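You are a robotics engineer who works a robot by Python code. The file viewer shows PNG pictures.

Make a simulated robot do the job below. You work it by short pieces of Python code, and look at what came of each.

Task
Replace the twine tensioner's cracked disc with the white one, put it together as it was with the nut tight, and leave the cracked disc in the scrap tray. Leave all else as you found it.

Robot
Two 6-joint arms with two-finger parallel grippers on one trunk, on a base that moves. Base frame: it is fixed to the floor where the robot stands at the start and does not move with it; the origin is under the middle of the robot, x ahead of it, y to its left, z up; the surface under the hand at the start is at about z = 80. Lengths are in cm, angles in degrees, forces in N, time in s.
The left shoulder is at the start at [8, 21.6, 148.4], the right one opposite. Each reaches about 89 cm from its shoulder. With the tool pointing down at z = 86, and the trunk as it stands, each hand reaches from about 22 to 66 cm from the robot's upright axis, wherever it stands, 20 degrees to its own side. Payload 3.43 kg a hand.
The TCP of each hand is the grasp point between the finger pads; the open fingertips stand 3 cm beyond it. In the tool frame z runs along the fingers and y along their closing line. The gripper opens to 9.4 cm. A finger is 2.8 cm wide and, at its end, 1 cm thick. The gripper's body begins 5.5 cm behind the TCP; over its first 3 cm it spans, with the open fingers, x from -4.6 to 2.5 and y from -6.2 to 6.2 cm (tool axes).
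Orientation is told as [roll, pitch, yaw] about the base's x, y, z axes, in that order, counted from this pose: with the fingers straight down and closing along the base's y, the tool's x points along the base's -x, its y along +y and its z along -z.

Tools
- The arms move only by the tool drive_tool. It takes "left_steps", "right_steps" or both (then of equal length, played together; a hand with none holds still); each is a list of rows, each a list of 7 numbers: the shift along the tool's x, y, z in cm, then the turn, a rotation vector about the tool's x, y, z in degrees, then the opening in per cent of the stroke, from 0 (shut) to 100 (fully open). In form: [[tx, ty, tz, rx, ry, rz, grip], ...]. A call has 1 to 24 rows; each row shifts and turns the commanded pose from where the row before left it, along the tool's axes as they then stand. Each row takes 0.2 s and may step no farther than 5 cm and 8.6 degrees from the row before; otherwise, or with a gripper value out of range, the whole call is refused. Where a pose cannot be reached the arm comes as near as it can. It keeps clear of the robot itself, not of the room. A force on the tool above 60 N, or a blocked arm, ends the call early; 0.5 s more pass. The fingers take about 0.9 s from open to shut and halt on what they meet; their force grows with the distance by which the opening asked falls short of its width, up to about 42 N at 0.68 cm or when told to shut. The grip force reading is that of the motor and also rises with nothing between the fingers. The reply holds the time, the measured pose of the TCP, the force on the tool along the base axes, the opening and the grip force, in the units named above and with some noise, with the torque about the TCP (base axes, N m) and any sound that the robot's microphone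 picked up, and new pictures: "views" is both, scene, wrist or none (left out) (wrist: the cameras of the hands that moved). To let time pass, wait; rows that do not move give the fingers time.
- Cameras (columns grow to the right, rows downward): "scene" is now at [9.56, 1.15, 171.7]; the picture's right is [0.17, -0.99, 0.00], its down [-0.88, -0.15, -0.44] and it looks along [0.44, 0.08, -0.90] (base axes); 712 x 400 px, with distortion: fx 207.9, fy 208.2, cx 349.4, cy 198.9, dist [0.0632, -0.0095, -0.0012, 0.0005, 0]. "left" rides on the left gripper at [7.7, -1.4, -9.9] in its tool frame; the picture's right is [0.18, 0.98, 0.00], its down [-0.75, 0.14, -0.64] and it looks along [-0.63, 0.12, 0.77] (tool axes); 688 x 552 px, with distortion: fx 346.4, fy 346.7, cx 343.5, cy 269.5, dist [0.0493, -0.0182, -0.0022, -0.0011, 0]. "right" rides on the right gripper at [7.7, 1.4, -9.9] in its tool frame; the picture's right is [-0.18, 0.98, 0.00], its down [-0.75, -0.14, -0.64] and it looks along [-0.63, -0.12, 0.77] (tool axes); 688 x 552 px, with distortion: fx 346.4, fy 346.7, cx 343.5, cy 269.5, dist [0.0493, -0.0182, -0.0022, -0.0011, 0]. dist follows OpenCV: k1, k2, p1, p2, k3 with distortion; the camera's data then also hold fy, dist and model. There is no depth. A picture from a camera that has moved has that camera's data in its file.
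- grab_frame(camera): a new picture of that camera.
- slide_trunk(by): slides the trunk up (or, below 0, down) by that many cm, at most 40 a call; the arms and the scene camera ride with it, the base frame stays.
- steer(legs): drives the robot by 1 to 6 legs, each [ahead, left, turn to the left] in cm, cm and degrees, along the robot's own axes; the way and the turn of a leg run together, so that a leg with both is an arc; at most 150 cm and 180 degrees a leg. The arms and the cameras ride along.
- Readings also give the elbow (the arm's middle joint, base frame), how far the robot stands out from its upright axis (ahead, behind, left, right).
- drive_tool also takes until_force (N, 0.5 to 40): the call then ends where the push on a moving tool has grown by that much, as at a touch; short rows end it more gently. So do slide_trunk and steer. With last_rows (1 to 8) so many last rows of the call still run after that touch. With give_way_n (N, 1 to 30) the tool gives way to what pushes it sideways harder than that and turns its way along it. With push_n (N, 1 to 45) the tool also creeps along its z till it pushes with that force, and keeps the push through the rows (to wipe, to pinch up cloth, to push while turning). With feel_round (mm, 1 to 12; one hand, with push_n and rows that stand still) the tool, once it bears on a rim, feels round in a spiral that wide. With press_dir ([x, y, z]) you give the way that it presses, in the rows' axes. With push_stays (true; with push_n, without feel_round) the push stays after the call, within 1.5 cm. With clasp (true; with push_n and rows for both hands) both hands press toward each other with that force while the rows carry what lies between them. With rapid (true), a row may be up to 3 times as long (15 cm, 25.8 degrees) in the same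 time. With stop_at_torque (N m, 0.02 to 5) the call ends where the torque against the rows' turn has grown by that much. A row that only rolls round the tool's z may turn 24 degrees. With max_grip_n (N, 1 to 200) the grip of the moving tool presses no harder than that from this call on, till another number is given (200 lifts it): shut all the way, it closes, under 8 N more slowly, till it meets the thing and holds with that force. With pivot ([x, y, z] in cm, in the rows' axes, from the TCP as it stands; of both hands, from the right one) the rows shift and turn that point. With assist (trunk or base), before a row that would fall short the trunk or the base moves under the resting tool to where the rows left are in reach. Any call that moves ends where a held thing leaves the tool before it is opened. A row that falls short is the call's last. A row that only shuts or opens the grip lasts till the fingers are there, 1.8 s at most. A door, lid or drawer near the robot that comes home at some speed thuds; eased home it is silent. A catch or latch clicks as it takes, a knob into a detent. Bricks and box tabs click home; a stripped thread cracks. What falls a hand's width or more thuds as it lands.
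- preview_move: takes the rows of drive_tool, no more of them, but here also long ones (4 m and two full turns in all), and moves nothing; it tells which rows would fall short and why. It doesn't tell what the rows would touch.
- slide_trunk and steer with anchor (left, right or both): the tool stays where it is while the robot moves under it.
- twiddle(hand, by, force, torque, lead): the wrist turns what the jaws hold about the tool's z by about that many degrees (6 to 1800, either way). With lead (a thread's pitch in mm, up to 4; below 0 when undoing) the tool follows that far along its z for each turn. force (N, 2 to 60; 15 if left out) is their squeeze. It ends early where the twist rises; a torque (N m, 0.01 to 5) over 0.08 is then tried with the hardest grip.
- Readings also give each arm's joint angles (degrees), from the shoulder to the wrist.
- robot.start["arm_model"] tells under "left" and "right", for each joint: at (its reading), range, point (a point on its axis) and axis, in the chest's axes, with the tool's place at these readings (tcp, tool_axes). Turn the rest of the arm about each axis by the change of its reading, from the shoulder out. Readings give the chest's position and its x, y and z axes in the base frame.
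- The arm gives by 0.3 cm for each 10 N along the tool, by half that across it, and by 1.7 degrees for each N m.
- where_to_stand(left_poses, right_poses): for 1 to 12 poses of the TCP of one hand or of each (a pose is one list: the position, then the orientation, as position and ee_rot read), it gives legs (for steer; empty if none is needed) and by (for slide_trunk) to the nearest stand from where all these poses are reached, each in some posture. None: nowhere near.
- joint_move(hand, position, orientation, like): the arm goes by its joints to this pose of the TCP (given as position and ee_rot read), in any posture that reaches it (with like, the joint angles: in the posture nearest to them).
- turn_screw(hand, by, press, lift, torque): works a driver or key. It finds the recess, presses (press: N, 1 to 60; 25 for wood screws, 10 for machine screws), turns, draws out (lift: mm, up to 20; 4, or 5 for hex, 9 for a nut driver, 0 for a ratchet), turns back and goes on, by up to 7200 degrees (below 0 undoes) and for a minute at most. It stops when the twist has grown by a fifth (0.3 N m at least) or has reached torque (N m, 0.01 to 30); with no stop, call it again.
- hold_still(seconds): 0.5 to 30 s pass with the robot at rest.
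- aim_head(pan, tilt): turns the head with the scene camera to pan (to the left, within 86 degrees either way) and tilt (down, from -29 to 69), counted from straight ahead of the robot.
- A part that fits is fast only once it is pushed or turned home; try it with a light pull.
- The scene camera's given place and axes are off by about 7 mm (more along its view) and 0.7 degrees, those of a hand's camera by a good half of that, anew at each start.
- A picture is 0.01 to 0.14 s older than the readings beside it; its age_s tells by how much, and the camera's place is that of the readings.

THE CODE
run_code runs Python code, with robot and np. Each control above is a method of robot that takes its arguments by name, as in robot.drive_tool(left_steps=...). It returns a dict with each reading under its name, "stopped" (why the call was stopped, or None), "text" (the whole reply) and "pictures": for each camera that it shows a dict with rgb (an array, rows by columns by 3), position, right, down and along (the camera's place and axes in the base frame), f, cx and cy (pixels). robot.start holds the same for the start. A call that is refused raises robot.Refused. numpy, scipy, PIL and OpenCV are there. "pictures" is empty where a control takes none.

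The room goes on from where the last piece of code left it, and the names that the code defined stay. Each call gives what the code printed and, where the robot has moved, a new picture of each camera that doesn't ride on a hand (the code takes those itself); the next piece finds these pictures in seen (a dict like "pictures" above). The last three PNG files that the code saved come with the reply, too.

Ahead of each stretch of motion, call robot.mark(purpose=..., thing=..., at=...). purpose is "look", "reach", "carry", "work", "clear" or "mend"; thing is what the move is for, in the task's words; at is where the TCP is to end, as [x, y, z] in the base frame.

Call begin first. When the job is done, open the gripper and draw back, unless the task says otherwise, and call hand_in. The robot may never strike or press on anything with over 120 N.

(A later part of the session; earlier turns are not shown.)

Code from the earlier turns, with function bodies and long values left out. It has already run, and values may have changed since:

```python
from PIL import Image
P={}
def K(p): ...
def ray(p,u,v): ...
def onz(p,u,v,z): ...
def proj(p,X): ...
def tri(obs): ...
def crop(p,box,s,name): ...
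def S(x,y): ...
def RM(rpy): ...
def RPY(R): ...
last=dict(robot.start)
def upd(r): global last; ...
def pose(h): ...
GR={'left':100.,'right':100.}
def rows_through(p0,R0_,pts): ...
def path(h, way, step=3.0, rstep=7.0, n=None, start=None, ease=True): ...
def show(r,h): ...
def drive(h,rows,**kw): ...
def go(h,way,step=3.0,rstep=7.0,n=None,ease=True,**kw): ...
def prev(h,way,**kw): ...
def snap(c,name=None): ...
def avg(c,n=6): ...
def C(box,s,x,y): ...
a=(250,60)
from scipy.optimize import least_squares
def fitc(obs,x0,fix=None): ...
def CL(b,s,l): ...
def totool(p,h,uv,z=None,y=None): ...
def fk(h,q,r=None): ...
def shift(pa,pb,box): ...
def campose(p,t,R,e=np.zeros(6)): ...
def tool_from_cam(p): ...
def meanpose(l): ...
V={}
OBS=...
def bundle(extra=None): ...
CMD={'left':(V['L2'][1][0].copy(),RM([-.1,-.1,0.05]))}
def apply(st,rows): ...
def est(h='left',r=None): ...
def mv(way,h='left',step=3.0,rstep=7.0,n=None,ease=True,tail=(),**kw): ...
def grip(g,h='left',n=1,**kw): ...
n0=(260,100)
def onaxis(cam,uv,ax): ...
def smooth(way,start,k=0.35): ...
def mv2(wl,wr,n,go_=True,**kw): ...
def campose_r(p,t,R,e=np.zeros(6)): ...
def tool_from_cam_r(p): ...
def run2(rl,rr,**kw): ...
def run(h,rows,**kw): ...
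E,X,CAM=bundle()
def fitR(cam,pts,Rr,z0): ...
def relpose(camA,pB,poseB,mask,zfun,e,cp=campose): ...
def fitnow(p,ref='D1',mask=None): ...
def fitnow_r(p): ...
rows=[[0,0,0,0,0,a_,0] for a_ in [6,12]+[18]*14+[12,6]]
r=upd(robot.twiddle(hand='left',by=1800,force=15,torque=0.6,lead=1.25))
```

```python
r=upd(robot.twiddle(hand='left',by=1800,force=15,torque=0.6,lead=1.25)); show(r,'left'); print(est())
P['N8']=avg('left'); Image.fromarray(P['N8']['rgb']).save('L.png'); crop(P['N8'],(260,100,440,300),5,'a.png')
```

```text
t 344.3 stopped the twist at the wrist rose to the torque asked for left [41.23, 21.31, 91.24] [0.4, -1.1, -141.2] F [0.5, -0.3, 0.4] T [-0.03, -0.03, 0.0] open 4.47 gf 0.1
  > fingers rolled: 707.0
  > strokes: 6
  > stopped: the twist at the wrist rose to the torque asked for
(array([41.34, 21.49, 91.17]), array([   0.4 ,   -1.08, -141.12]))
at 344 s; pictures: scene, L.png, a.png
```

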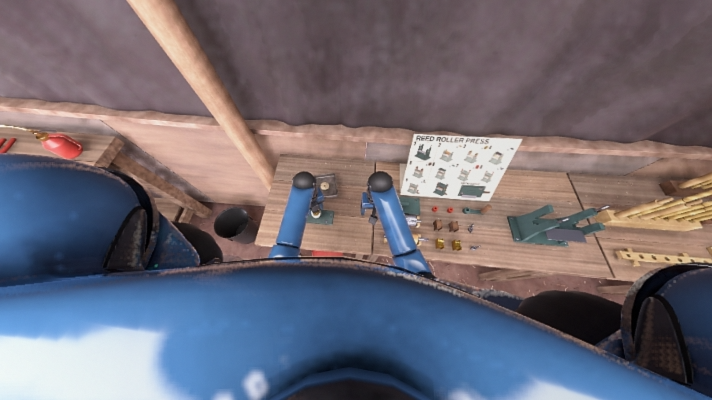

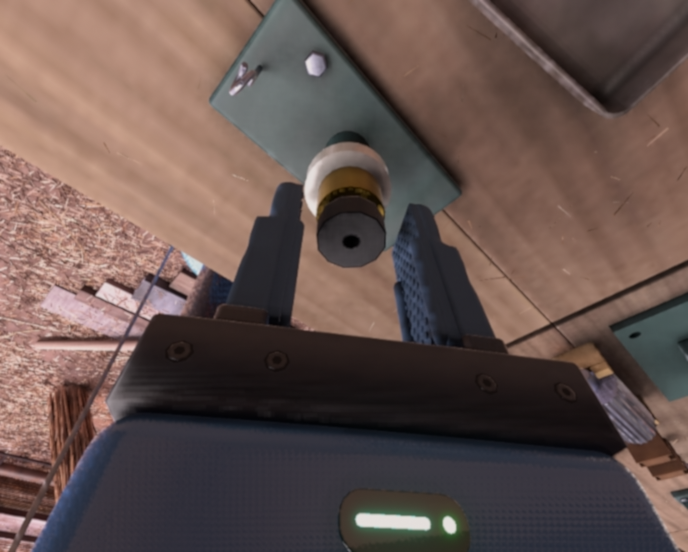

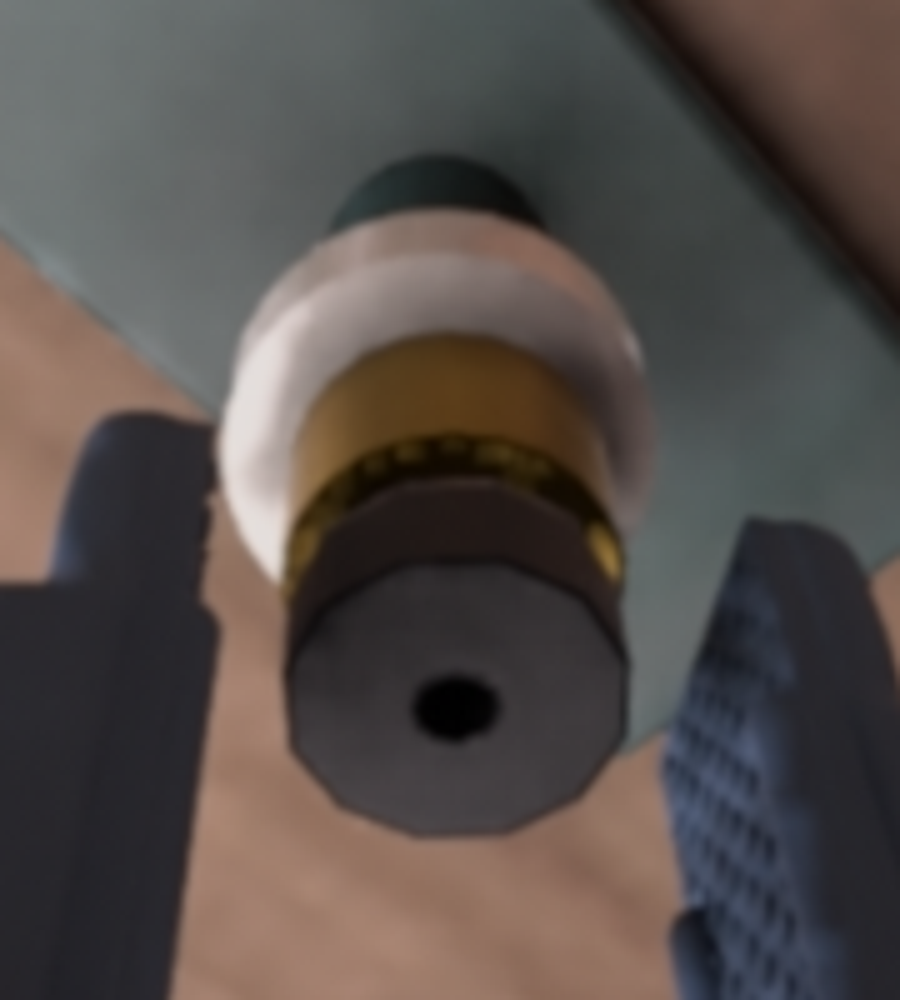

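```python
N8pose=meanpose([tool_from_cam(P['N8']),pose('left'),fk('left',last['left_joint angles'])])
V['N8']=(P['N8'],N8pose); OBS['bolt1']['N8']=(316,63.5)
crop(P['N8'],(296,44,336,84),15,'a.png')
c8=campose(P['N8'],*N8pose,E); print(proj(c8,[X['bolt1'],X['bolt2']]))
print('top',onaxis(c8,C(n0,5,457,708),np.array([41.29,21.41])), 'was',X['nut'])
def ang(cam,pts,z):
    W=np.array([onz(cam,*q,z) for q in pts]); c=W.mean(0); a_=np.degrees(np.arctan2(W[:,1]-c[1],W[:,0]-c[0])); return (np.degrees(np.angle(np.exp(1j*np.radians(a_*12)).mean()))/12)%30, np.hypot(*(W-c)[:,:2].T).mean(),c
print(ang(CAM['L2'],CL(a,6,[(374,805),(392,890),(455,958),(545,984),(640,970),(712,915),(745,835),(728,745),(660,675),(570,645),(475,660),(402,720)]),89.58))
print(ang(c8,CL(n0,5,[(287,668),(290,745),(337,808),(418,838),(508,836),(585,798),(628,735),(628,660),(585,598),(505,562),(410,560),(332,600)]),89.58))
bt8=CL(n0,5,[(285,565),(310,505),(370,455),(455,432),(540,452),(600,500),(623,560)])
for z in (87.55,87.66,87.75):
    def f(x): return [np.hypot(*(onz(c8,*uv,z)[:2]-x[:2]))-1.55 for uv in bt8]
    print(z,least_squares(f,[41.3,21.4]).x.round(2))
```

```text
[[315.26667119  61.17963269]
 [370.54632052 221.70312384]]
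top [41.3015957  21.4009857  89.81888682] was [41.29108413 21.44388882 89.58263048]
(np.float64(6.588299922947019), np.float64(1.4798403270361187), array([41.26482462, 21.45447693, 89.58      ]))
(np.float64(6.252152884763437), np.float64(1.467447322449826), array([41.22399242, 21.26777972, 89.58      ]))
87.55 [41.14 21.16]
87.66 [41.17 21.21]
87.75 [41.2  21.24]
at 344 s; pictures: a.png
```

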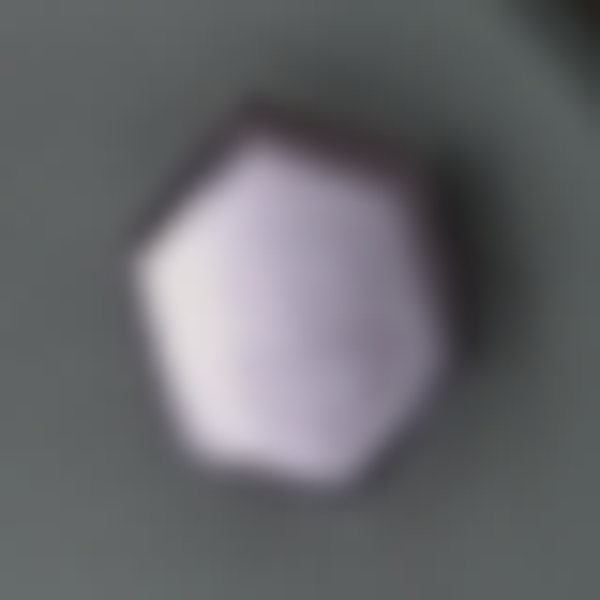

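```python
CMD['left']=N8pose; GR['left']=48
robot.mark(purpose='clear',thing="tensioner's nut",at=[43,32,101])
pl=N8pose[0]
r=mv([(pl+[0,0,3.5],None,60),([42,25,98.5],[0,0,-135],85),([43,32,101],[0,0,-125],100)],n=8,max_grip_n=200)
P['F']=avg('left'); Image.fromarray(P['F']['rgb']).save('L.png')
Fp=meanpose([tool_from_cam(P['F']),pose('left'),fk('left',last['left_joint angles'])]); cF=campose(P['F'],*Fp,E)
u,v=proj(cF,[41.28,21.4,86])[0]; print(u,v); box=(int(u)-60,int(v)-60,int(u)+60,int(v)+60); print(box)
crop(P['F'],box,8,'a.png')
crop(avg('scene'),(260,140,440,270),7,'sc.png')
```

```text
t 346.3 stopped None left [42.89, 32.03, 100.85] [0.2, 0.2, -124.8] F [0.8, 0.9, 0.0] T [0.01, -0.04, -0.01] open 9.17 gf 0.1
  > left joints allow a turn about the tool's z of: [30.0, -310.0]
  cmd [ 43.  32. 101.] [   0.    0. -125.] fk [ 42.93  32.12 100.82] [ 1.3000e-01  1.0000e-02 -1.2474e+02]
377.3422398463314 250.05351918113845
(317, 190, 437, 310)
at 346 s; pictures: scene, L.png, a.png, sc.png
```

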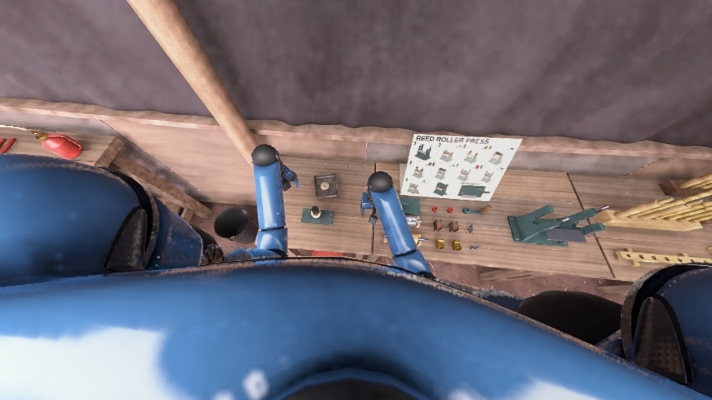

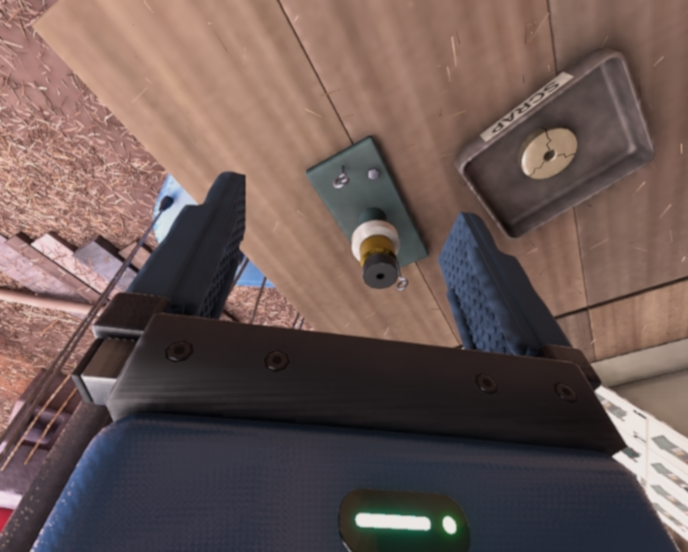

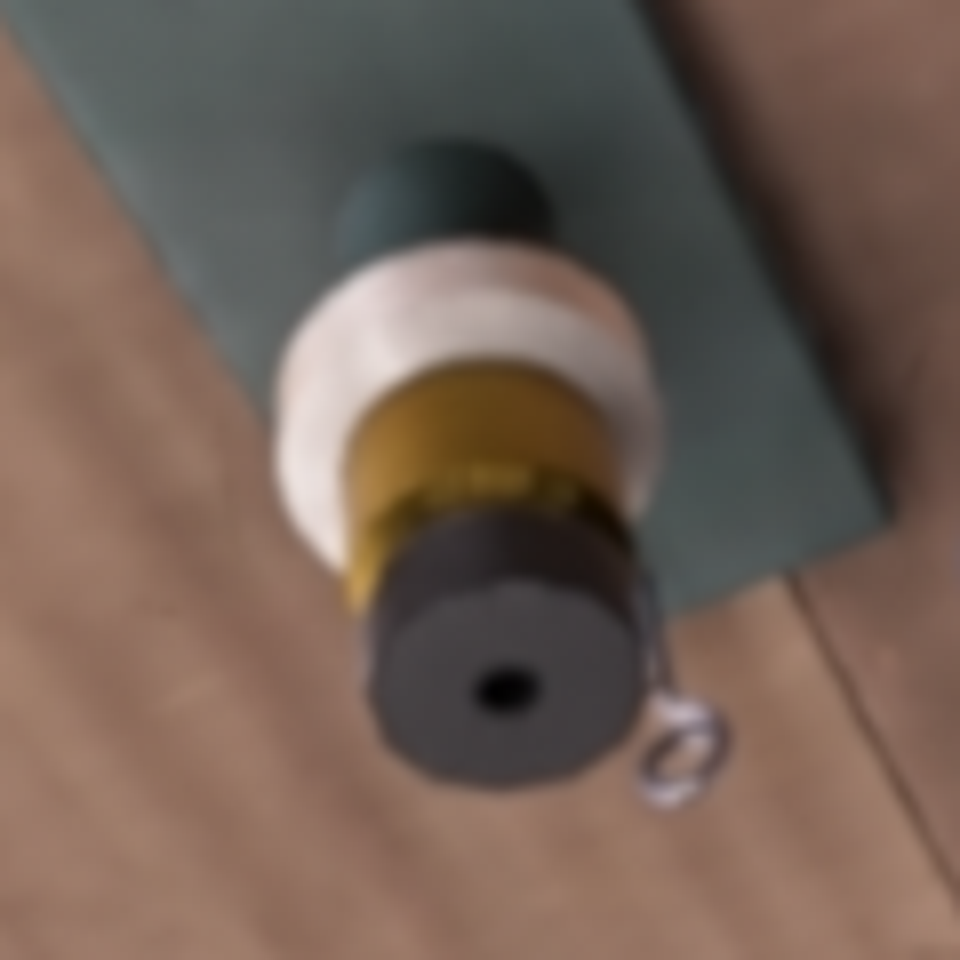

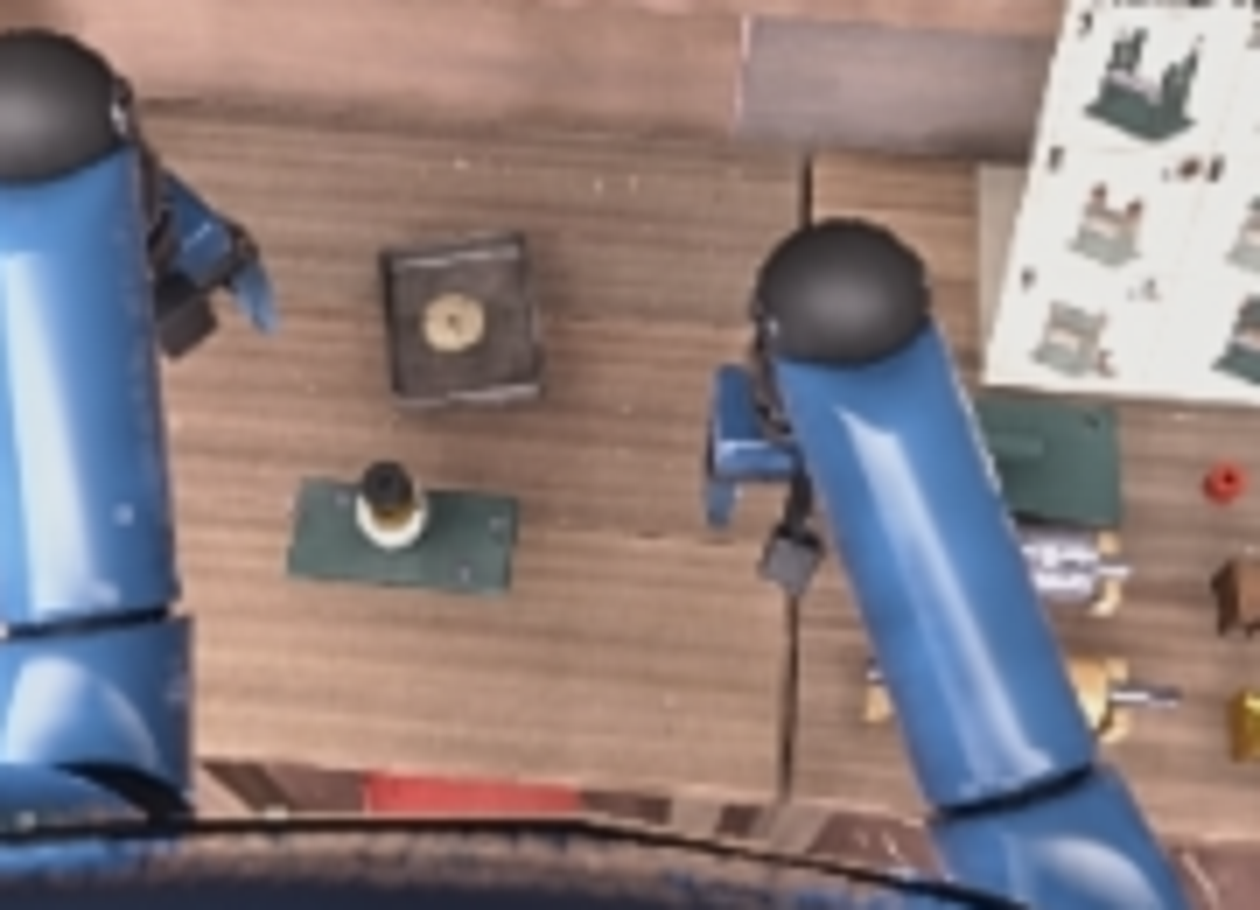

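Request:
hand_in()

```text
Handed in.
```

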